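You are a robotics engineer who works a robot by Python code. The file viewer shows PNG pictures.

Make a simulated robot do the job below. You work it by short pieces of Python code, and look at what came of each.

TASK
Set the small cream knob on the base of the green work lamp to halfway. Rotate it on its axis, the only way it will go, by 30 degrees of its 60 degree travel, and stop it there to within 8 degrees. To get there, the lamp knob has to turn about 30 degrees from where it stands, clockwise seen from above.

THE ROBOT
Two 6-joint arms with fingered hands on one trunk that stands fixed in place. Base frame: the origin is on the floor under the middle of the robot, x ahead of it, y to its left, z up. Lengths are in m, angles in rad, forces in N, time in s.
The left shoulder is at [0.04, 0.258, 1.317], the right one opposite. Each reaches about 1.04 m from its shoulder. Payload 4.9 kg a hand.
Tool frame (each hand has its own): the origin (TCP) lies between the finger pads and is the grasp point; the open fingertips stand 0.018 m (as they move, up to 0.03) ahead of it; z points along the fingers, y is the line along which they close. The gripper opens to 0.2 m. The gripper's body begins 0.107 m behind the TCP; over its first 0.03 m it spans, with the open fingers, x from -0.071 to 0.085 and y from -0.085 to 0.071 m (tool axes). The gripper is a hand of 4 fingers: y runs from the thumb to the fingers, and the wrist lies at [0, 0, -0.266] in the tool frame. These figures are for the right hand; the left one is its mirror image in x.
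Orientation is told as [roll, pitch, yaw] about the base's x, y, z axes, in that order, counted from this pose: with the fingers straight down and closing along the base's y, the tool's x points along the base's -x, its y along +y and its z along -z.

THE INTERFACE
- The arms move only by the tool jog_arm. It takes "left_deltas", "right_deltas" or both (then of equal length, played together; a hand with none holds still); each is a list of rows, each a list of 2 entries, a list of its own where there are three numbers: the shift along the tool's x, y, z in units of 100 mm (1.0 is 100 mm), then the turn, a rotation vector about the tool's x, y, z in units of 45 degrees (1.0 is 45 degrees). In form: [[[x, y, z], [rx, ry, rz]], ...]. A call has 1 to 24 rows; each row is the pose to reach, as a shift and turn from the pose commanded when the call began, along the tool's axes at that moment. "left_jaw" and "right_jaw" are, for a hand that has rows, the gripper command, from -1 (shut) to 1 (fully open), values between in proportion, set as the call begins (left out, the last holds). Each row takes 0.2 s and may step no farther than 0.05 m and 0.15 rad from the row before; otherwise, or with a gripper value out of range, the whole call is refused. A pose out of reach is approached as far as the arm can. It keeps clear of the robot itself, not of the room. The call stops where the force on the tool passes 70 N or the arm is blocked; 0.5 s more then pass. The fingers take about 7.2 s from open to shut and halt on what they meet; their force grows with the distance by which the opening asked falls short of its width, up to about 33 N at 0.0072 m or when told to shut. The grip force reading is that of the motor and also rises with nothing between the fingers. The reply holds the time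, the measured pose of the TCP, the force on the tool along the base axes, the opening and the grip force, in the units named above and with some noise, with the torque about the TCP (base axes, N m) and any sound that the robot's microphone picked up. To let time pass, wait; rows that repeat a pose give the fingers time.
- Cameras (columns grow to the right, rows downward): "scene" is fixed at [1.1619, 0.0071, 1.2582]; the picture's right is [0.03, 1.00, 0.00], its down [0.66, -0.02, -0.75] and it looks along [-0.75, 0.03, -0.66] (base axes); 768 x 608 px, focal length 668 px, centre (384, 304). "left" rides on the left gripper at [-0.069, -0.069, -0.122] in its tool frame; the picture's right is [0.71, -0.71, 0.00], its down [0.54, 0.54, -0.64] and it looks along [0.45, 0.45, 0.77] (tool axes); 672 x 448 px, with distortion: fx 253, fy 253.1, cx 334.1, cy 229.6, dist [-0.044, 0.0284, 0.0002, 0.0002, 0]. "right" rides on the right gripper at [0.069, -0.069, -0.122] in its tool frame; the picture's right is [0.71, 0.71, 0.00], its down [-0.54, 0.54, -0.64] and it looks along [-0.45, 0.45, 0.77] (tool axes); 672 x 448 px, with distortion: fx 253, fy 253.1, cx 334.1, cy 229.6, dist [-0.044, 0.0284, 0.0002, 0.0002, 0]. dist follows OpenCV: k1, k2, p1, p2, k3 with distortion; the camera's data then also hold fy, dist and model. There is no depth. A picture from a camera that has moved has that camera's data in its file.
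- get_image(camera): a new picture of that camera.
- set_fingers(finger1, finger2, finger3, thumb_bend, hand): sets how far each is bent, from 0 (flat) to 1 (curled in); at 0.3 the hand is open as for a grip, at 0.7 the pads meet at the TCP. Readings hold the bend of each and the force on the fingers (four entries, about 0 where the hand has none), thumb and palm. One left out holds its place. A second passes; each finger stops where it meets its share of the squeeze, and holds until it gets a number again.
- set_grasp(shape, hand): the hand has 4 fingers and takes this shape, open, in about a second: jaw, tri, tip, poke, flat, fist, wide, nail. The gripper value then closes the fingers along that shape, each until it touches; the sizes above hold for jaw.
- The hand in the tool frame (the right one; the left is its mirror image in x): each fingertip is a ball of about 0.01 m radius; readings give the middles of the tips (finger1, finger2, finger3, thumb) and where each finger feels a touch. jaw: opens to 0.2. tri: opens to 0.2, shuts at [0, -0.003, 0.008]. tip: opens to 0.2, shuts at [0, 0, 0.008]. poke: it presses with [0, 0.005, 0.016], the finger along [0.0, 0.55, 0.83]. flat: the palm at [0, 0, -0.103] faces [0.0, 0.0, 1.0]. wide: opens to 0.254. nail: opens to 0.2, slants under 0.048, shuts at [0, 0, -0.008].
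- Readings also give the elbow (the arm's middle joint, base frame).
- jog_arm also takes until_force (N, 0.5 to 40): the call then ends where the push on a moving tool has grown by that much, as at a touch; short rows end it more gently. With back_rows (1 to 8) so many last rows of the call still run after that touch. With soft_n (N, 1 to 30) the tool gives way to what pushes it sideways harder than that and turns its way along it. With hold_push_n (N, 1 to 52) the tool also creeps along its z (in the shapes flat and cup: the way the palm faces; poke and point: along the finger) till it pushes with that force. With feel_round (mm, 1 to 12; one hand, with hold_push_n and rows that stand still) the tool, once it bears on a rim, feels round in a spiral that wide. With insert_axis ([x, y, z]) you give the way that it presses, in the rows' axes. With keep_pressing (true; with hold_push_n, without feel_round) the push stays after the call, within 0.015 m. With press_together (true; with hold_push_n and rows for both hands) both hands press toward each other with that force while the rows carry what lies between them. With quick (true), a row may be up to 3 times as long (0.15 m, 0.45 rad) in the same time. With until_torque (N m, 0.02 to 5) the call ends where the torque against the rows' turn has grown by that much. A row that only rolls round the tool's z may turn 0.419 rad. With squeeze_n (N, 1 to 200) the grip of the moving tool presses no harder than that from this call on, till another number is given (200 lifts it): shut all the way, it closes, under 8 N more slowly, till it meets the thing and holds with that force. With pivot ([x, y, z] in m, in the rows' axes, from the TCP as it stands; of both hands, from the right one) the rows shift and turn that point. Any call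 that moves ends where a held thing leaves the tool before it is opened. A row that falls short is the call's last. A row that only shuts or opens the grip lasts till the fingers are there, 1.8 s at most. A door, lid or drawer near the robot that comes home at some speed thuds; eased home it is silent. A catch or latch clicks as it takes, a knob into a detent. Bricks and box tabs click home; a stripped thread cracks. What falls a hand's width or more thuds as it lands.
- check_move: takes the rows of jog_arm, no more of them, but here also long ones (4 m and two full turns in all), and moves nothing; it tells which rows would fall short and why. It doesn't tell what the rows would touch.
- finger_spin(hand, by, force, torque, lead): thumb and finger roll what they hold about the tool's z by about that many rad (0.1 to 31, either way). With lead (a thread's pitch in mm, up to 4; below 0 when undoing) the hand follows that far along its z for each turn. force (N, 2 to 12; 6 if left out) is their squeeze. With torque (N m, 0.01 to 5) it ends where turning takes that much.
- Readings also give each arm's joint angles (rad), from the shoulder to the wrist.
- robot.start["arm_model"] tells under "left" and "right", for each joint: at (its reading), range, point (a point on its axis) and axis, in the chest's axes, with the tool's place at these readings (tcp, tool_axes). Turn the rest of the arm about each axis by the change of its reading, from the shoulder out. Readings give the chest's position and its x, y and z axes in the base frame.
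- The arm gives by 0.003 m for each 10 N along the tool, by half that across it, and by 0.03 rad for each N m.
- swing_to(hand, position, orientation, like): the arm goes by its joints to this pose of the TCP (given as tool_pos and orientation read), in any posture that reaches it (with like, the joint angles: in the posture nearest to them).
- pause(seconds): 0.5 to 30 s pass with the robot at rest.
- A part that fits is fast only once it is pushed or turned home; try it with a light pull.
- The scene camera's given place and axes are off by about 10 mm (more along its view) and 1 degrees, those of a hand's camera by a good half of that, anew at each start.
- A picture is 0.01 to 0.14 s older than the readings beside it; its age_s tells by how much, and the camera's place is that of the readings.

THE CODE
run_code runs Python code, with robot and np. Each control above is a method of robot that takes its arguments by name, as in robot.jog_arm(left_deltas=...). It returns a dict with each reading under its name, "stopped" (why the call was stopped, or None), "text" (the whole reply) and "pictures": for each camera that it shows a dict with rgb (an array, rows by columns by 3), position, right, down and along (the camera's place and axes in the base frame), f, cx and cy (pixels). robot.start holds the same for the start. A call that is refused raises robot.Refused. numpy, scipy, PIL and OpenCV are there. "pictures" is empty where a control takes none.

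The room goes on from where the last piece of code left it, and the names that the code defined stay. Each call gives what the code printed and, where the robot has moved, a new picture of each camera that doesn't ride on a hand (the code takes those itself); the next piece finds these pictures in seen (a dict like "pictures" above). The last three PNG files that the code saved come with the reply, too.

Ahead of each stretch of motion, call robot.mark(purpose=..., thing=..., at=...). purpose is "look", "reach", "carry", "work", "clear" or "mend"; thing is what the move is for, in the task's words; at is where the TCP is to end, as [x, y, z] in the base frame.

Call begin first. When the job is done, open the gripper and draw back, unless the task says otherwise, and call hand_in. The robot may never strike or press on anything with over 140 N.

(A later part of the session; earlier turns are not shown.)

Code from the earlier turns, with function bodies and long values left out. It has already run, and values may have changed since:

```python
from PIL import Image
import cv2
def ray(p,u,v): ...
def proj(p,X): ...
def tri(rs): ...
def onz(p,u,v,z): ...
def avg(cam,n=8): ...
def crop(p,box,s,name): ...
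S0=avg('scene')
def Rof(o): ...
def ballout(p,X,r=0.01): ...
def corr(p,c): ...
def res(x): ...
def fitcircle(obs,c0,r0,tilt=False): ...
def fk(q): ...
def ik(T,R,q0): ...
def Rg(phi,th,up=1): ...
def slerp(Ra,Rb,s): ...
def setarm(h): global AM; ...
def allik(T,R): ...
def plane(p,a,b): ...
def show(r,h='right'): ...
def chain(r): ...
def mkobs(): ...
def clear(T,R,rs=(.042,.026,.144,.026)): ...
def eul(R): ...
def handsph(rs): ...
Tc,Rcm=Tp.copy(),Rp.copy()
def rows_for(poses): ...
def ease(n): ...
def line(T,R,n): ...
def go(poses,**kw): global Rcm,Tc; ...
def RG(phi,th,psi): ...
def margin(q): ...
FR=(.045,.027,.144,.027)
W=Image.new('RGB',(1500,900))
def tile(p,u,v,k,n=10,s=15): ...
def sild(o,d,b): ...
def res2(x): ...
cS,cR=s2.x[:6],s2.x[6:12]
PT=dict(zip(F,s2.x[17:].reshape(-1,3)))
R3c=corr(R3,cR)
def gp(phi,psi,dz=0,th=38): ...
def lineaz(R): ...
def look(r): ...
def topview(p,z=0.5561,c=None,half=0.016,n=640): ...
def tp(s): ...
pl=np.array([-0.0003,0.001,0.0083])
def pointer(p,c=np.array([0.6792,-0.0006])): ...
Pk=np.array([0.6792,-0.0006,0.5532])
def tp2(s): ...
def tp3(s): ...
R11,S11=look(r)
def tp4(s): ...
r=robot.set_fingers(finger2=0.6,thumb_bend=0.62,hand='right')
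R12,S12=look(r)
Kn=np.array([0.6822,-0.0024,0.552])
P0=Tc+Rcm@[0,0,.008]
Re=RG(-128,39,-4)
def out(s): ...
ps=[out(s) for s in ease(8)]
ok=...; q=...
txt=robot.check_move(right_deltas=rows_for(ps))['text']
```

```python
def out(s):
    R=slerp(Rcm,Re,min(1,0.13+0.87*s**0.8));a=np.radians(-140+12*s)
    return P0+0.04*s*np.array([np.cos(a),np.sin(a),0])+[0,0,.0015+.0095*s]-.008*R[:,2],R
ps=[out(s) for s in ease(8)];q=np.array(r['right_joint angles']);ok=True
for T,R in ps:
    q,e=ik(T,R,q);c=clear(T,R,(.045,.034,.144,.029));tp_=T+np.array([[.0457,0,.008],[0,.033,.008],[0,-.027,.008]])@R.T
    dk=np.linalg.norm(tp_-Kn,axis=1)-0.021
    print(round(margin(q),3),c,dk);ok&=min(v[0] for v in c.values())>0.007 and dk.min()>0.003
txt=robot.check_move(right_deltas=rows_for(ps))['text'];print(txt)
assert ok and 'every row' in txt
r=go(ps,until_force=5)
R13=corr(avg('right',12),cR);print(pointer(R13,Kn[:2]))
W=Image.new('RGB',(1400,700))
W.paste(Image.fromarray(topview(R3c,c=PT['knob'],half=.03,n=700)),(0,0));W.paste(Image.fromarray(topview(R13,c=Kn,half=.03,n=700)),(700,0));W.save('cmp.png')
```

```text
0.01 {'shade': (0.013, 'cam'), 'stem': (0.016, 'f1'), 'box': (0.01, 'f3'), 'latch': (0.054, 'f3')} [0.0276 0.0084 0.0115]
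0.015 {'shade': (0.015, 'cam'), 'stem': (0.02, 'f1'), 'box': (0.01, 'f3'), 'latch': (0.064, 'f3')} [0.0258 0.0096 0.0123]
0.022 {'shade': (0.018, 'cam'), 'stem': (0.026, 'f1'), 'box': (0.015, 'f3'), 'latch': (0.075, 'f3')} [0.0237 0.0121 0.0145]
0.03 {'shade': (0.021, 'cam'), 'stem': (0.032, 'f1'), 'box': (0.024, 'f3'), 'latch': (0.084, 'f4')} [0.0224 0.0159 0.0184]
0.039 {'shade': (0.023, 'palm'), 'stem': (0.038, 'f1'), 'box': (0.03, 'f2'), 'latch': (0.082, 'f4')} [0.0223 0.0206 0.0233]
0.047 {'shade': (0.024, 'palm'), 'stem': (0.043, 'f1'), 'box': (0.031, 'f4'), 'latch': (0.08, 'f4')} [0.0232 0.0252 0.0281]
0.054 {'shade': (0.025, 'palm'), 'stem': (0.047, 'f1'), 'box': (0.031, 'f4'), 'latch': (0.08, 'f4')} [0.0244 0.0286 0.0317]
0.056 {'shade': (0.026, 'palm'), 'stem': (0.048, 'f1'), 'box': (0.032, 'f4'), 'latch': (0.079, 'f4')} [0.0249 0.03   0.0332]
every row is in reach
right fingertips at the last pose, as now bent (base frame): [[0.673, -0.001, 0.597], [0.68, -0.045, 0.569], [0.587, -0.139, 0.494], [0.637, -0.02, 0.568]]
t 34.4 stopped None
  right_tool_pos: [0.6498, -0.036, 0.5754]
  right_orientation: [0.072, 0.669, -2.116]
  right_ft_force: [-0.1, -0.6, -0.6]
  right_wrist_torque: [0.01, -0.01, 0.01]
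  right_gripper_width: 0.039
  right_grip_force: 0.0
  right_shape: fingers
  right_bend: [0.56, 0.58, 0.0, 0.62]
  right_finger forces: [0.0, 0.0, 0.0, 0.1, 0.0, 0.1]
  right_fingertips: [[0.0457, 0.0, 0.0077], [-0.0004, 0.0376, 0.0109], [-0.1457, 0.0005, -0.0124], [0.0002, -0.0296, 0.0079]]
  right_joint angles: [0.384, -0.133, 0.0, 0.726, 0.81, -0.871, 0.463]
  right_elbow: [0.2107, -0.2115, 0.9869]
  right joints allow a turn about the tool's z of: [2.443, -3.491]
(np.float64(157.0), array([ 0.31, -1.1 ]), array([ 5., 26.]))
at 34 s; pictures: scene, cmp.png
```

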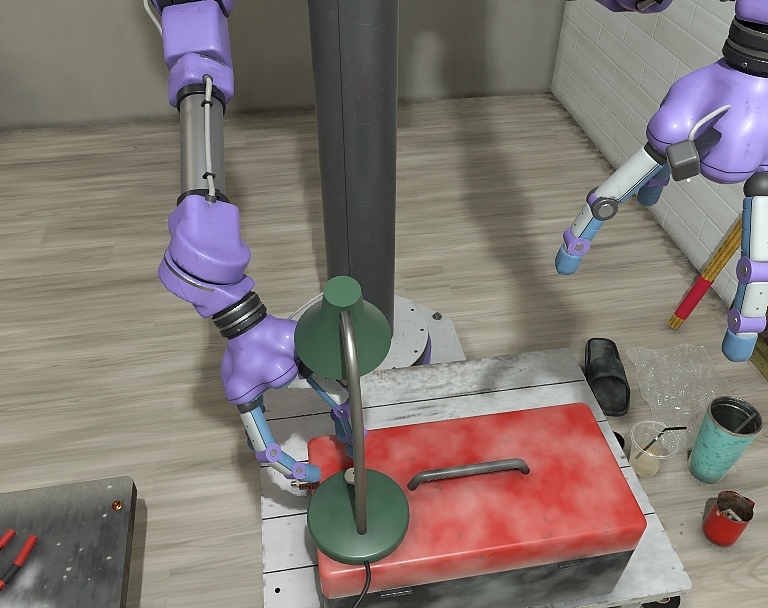

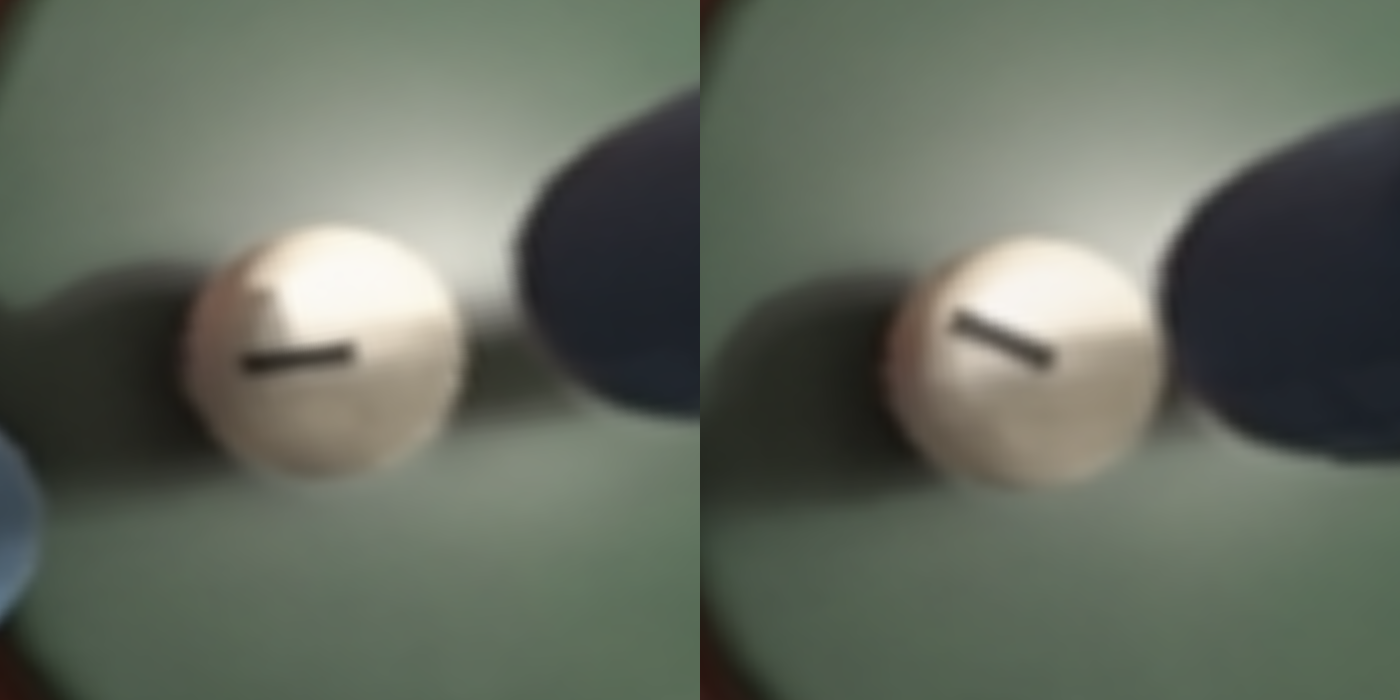

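```python
Te=np.array([0.56,-0.23,0.63]);ps=line(Te,RG(-135,39,-4),12);q=np.array(r['right_joint angles']);ok=True
for T,R in ps:
    q,e=ik(T,R,q);m=min(v[0] for f in [(.045,.037,.144,.03),(.1,.07,.144,.07),(.144,.11,.144,.11)] for v in clear(T,R,f).values());print(round(margin(q),3),m);ok&=m>0.018
txt=robot.check_move(right_deltas=rows_for(ps))['text'];print(txt)
assert ok and 'every row' in txt
robot.mark(purpose='clear',thing='lamp knob',at=Te.tolist())
r=go(ps,right_jaw=1.0)
SE=avg('scene',8)
W=Image.new('RGB',(1200,1320))
for i,p in enumerate([S0,SE]): W.paste(Image.fromarray(p['rgb']).crop((280,260,430,590)).resize((600,1320),Image.BICUBIC),(600*i,0))
W.save('cmp.png')
def shift(box):
    a=cv2.resize(S0['rgb'],None,fx=4,fy=4,interpolation=cv2.INTER_CUBIC);b=cv2.resize(SE['rgb'],None,fx=4,fy=4,interpolation=cv2.INTER_CUBIC)
    x0,y0,x1,y1=np.array(box)*4;m=cv2.matchTemplate(b[y0-40:y1+40,x0-40:x1+40],a[y0:y1,x0:x1],cv2.TM_CCOEFF_NORMED)
    return (np.array(cv2.minMaxLoc(m)[3])-40)/4
Sc=corr(S0,cS);a=shift((329,280,362,305));b=shift((354,518,373,535))
A,B=onz(Sc,346.1,287,.833),onz(Sc,363.1,526.2,.5405);A2,B2=onz(Sc,*(a+[346.1,287]),.833),onz(Sc,*(b+[363.1,526.2]),.5405)
print('lamp shift',B2-B,'yaw',np.degrees(np.arctan2(*(B2-A2)[1::-1])-np.arctan2(*(B-A)[1::-1])))
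```

```text
0.057 0.026
0.06 0.027
0.068 0.026
0.081 0.024
0.101 0.022
0.127 0.022
0.158 0.031
0.19 0.041
0.223 0.055
0.251 0.069
0.27 0.079
0.277 0.082
every row is in reach
right fingertips at the last pose, as now bent (base frame): [[0.589, -0.2, 0.654], [0.597, -0.251, 0.626], [0.487, -0.326, 0.551], [0.545, -0.208, 0.624]]
t 37.3 stopped None
  right_tool_pos: [0.5638, -0.2314, 0.631]
  right_orientation: [0.072, 0.673, -2.243]
  right_ft_force: [-0.1, 0.1, -0.5]
  right_wrist_torque: [-0.02, -0.02, 0.01]
  right_gripper_width: 0.1986
  right_grip_force: 0.1
  right_shape: tip
  right_bend: [0.0, 0.3, 0.0, 0.3]
  right_finger forces: [0.1, 0.0, 0.1, 0.0, 0.0, 0.0]
  right_fingertips: [[0.146, -0.0005, -0.0129], [-0.0005, 0.1105, 0.0077], [-0.1457, 0.0005, -0.0124], [0.0, -0.1081, 0.0084]]
  right_joint angles: [-0.028, 0.192, 0.0, 1.396, 1.094, -1.124, 0.724]
  right_elbow: [0.0649, -0.3286, 0.9501]
  right joints allow a turn about the tool's z of: [2.269, -3.665]
lamp shift [ 0.006  -0.0018 -0.    ] yaw 0.9918335785207929
at 37 s; pictures: scene, cmp.png
```

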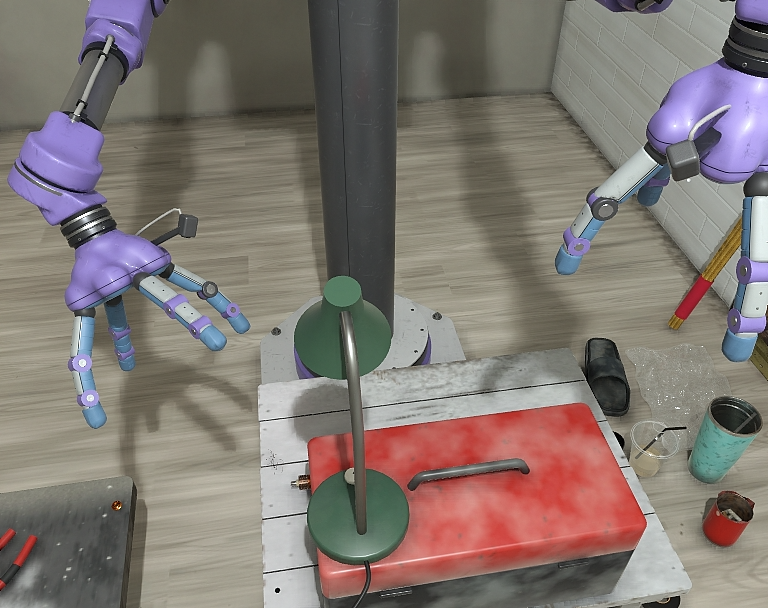

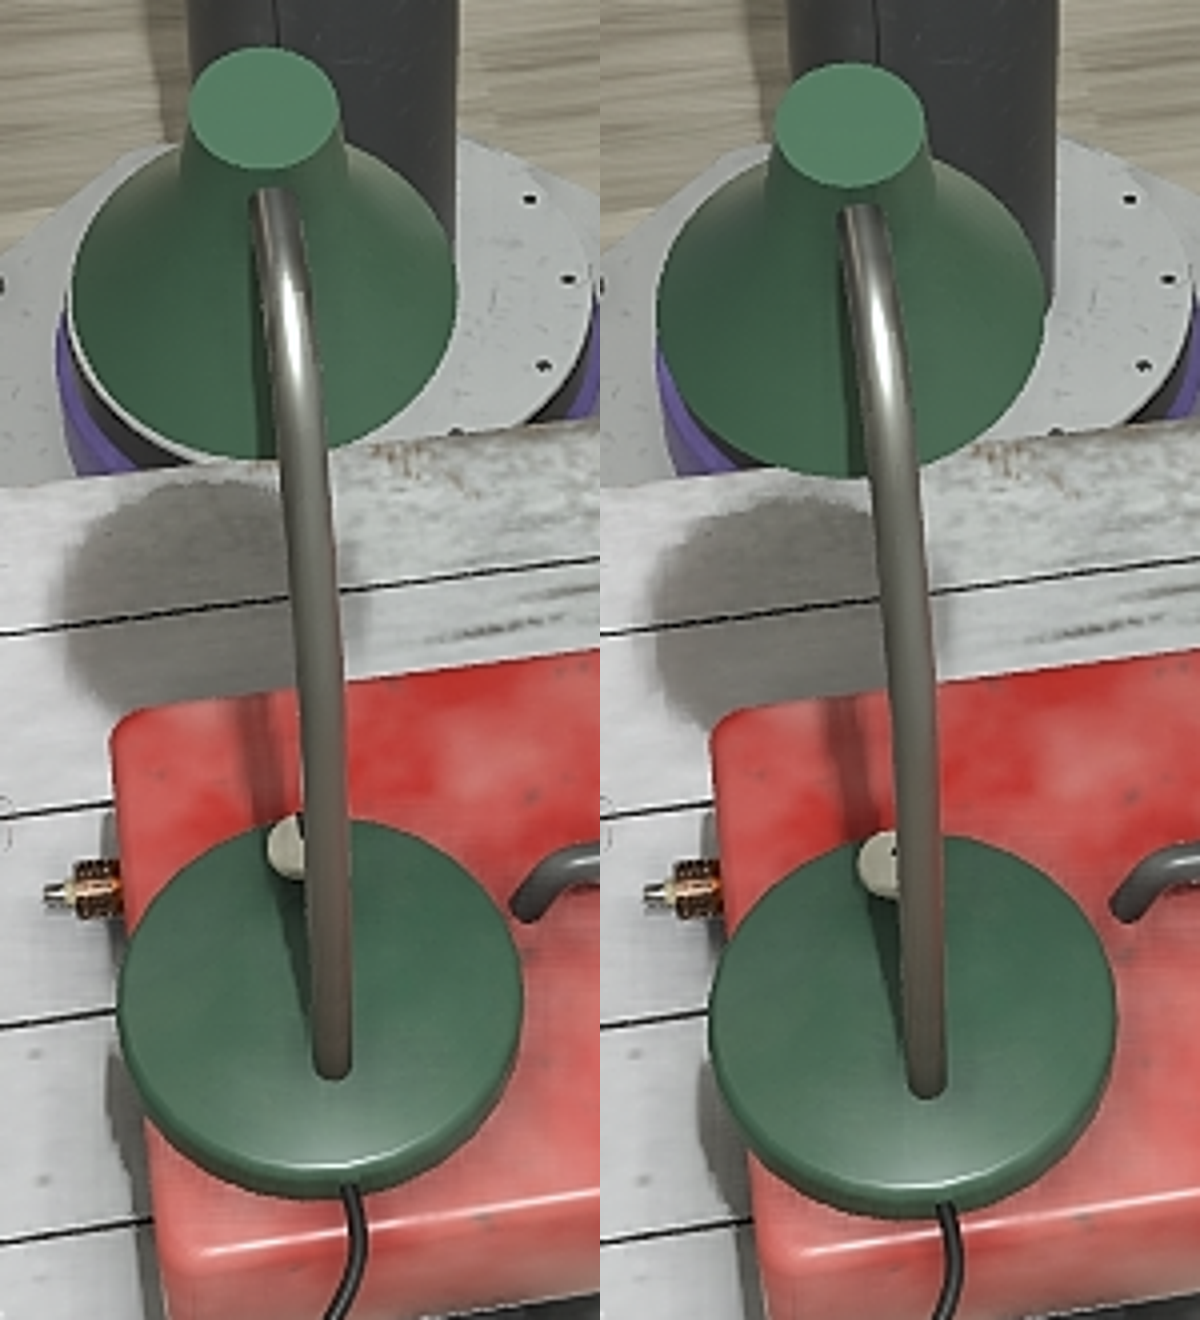

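Request:
hand_in()

```text
Handed in.
```

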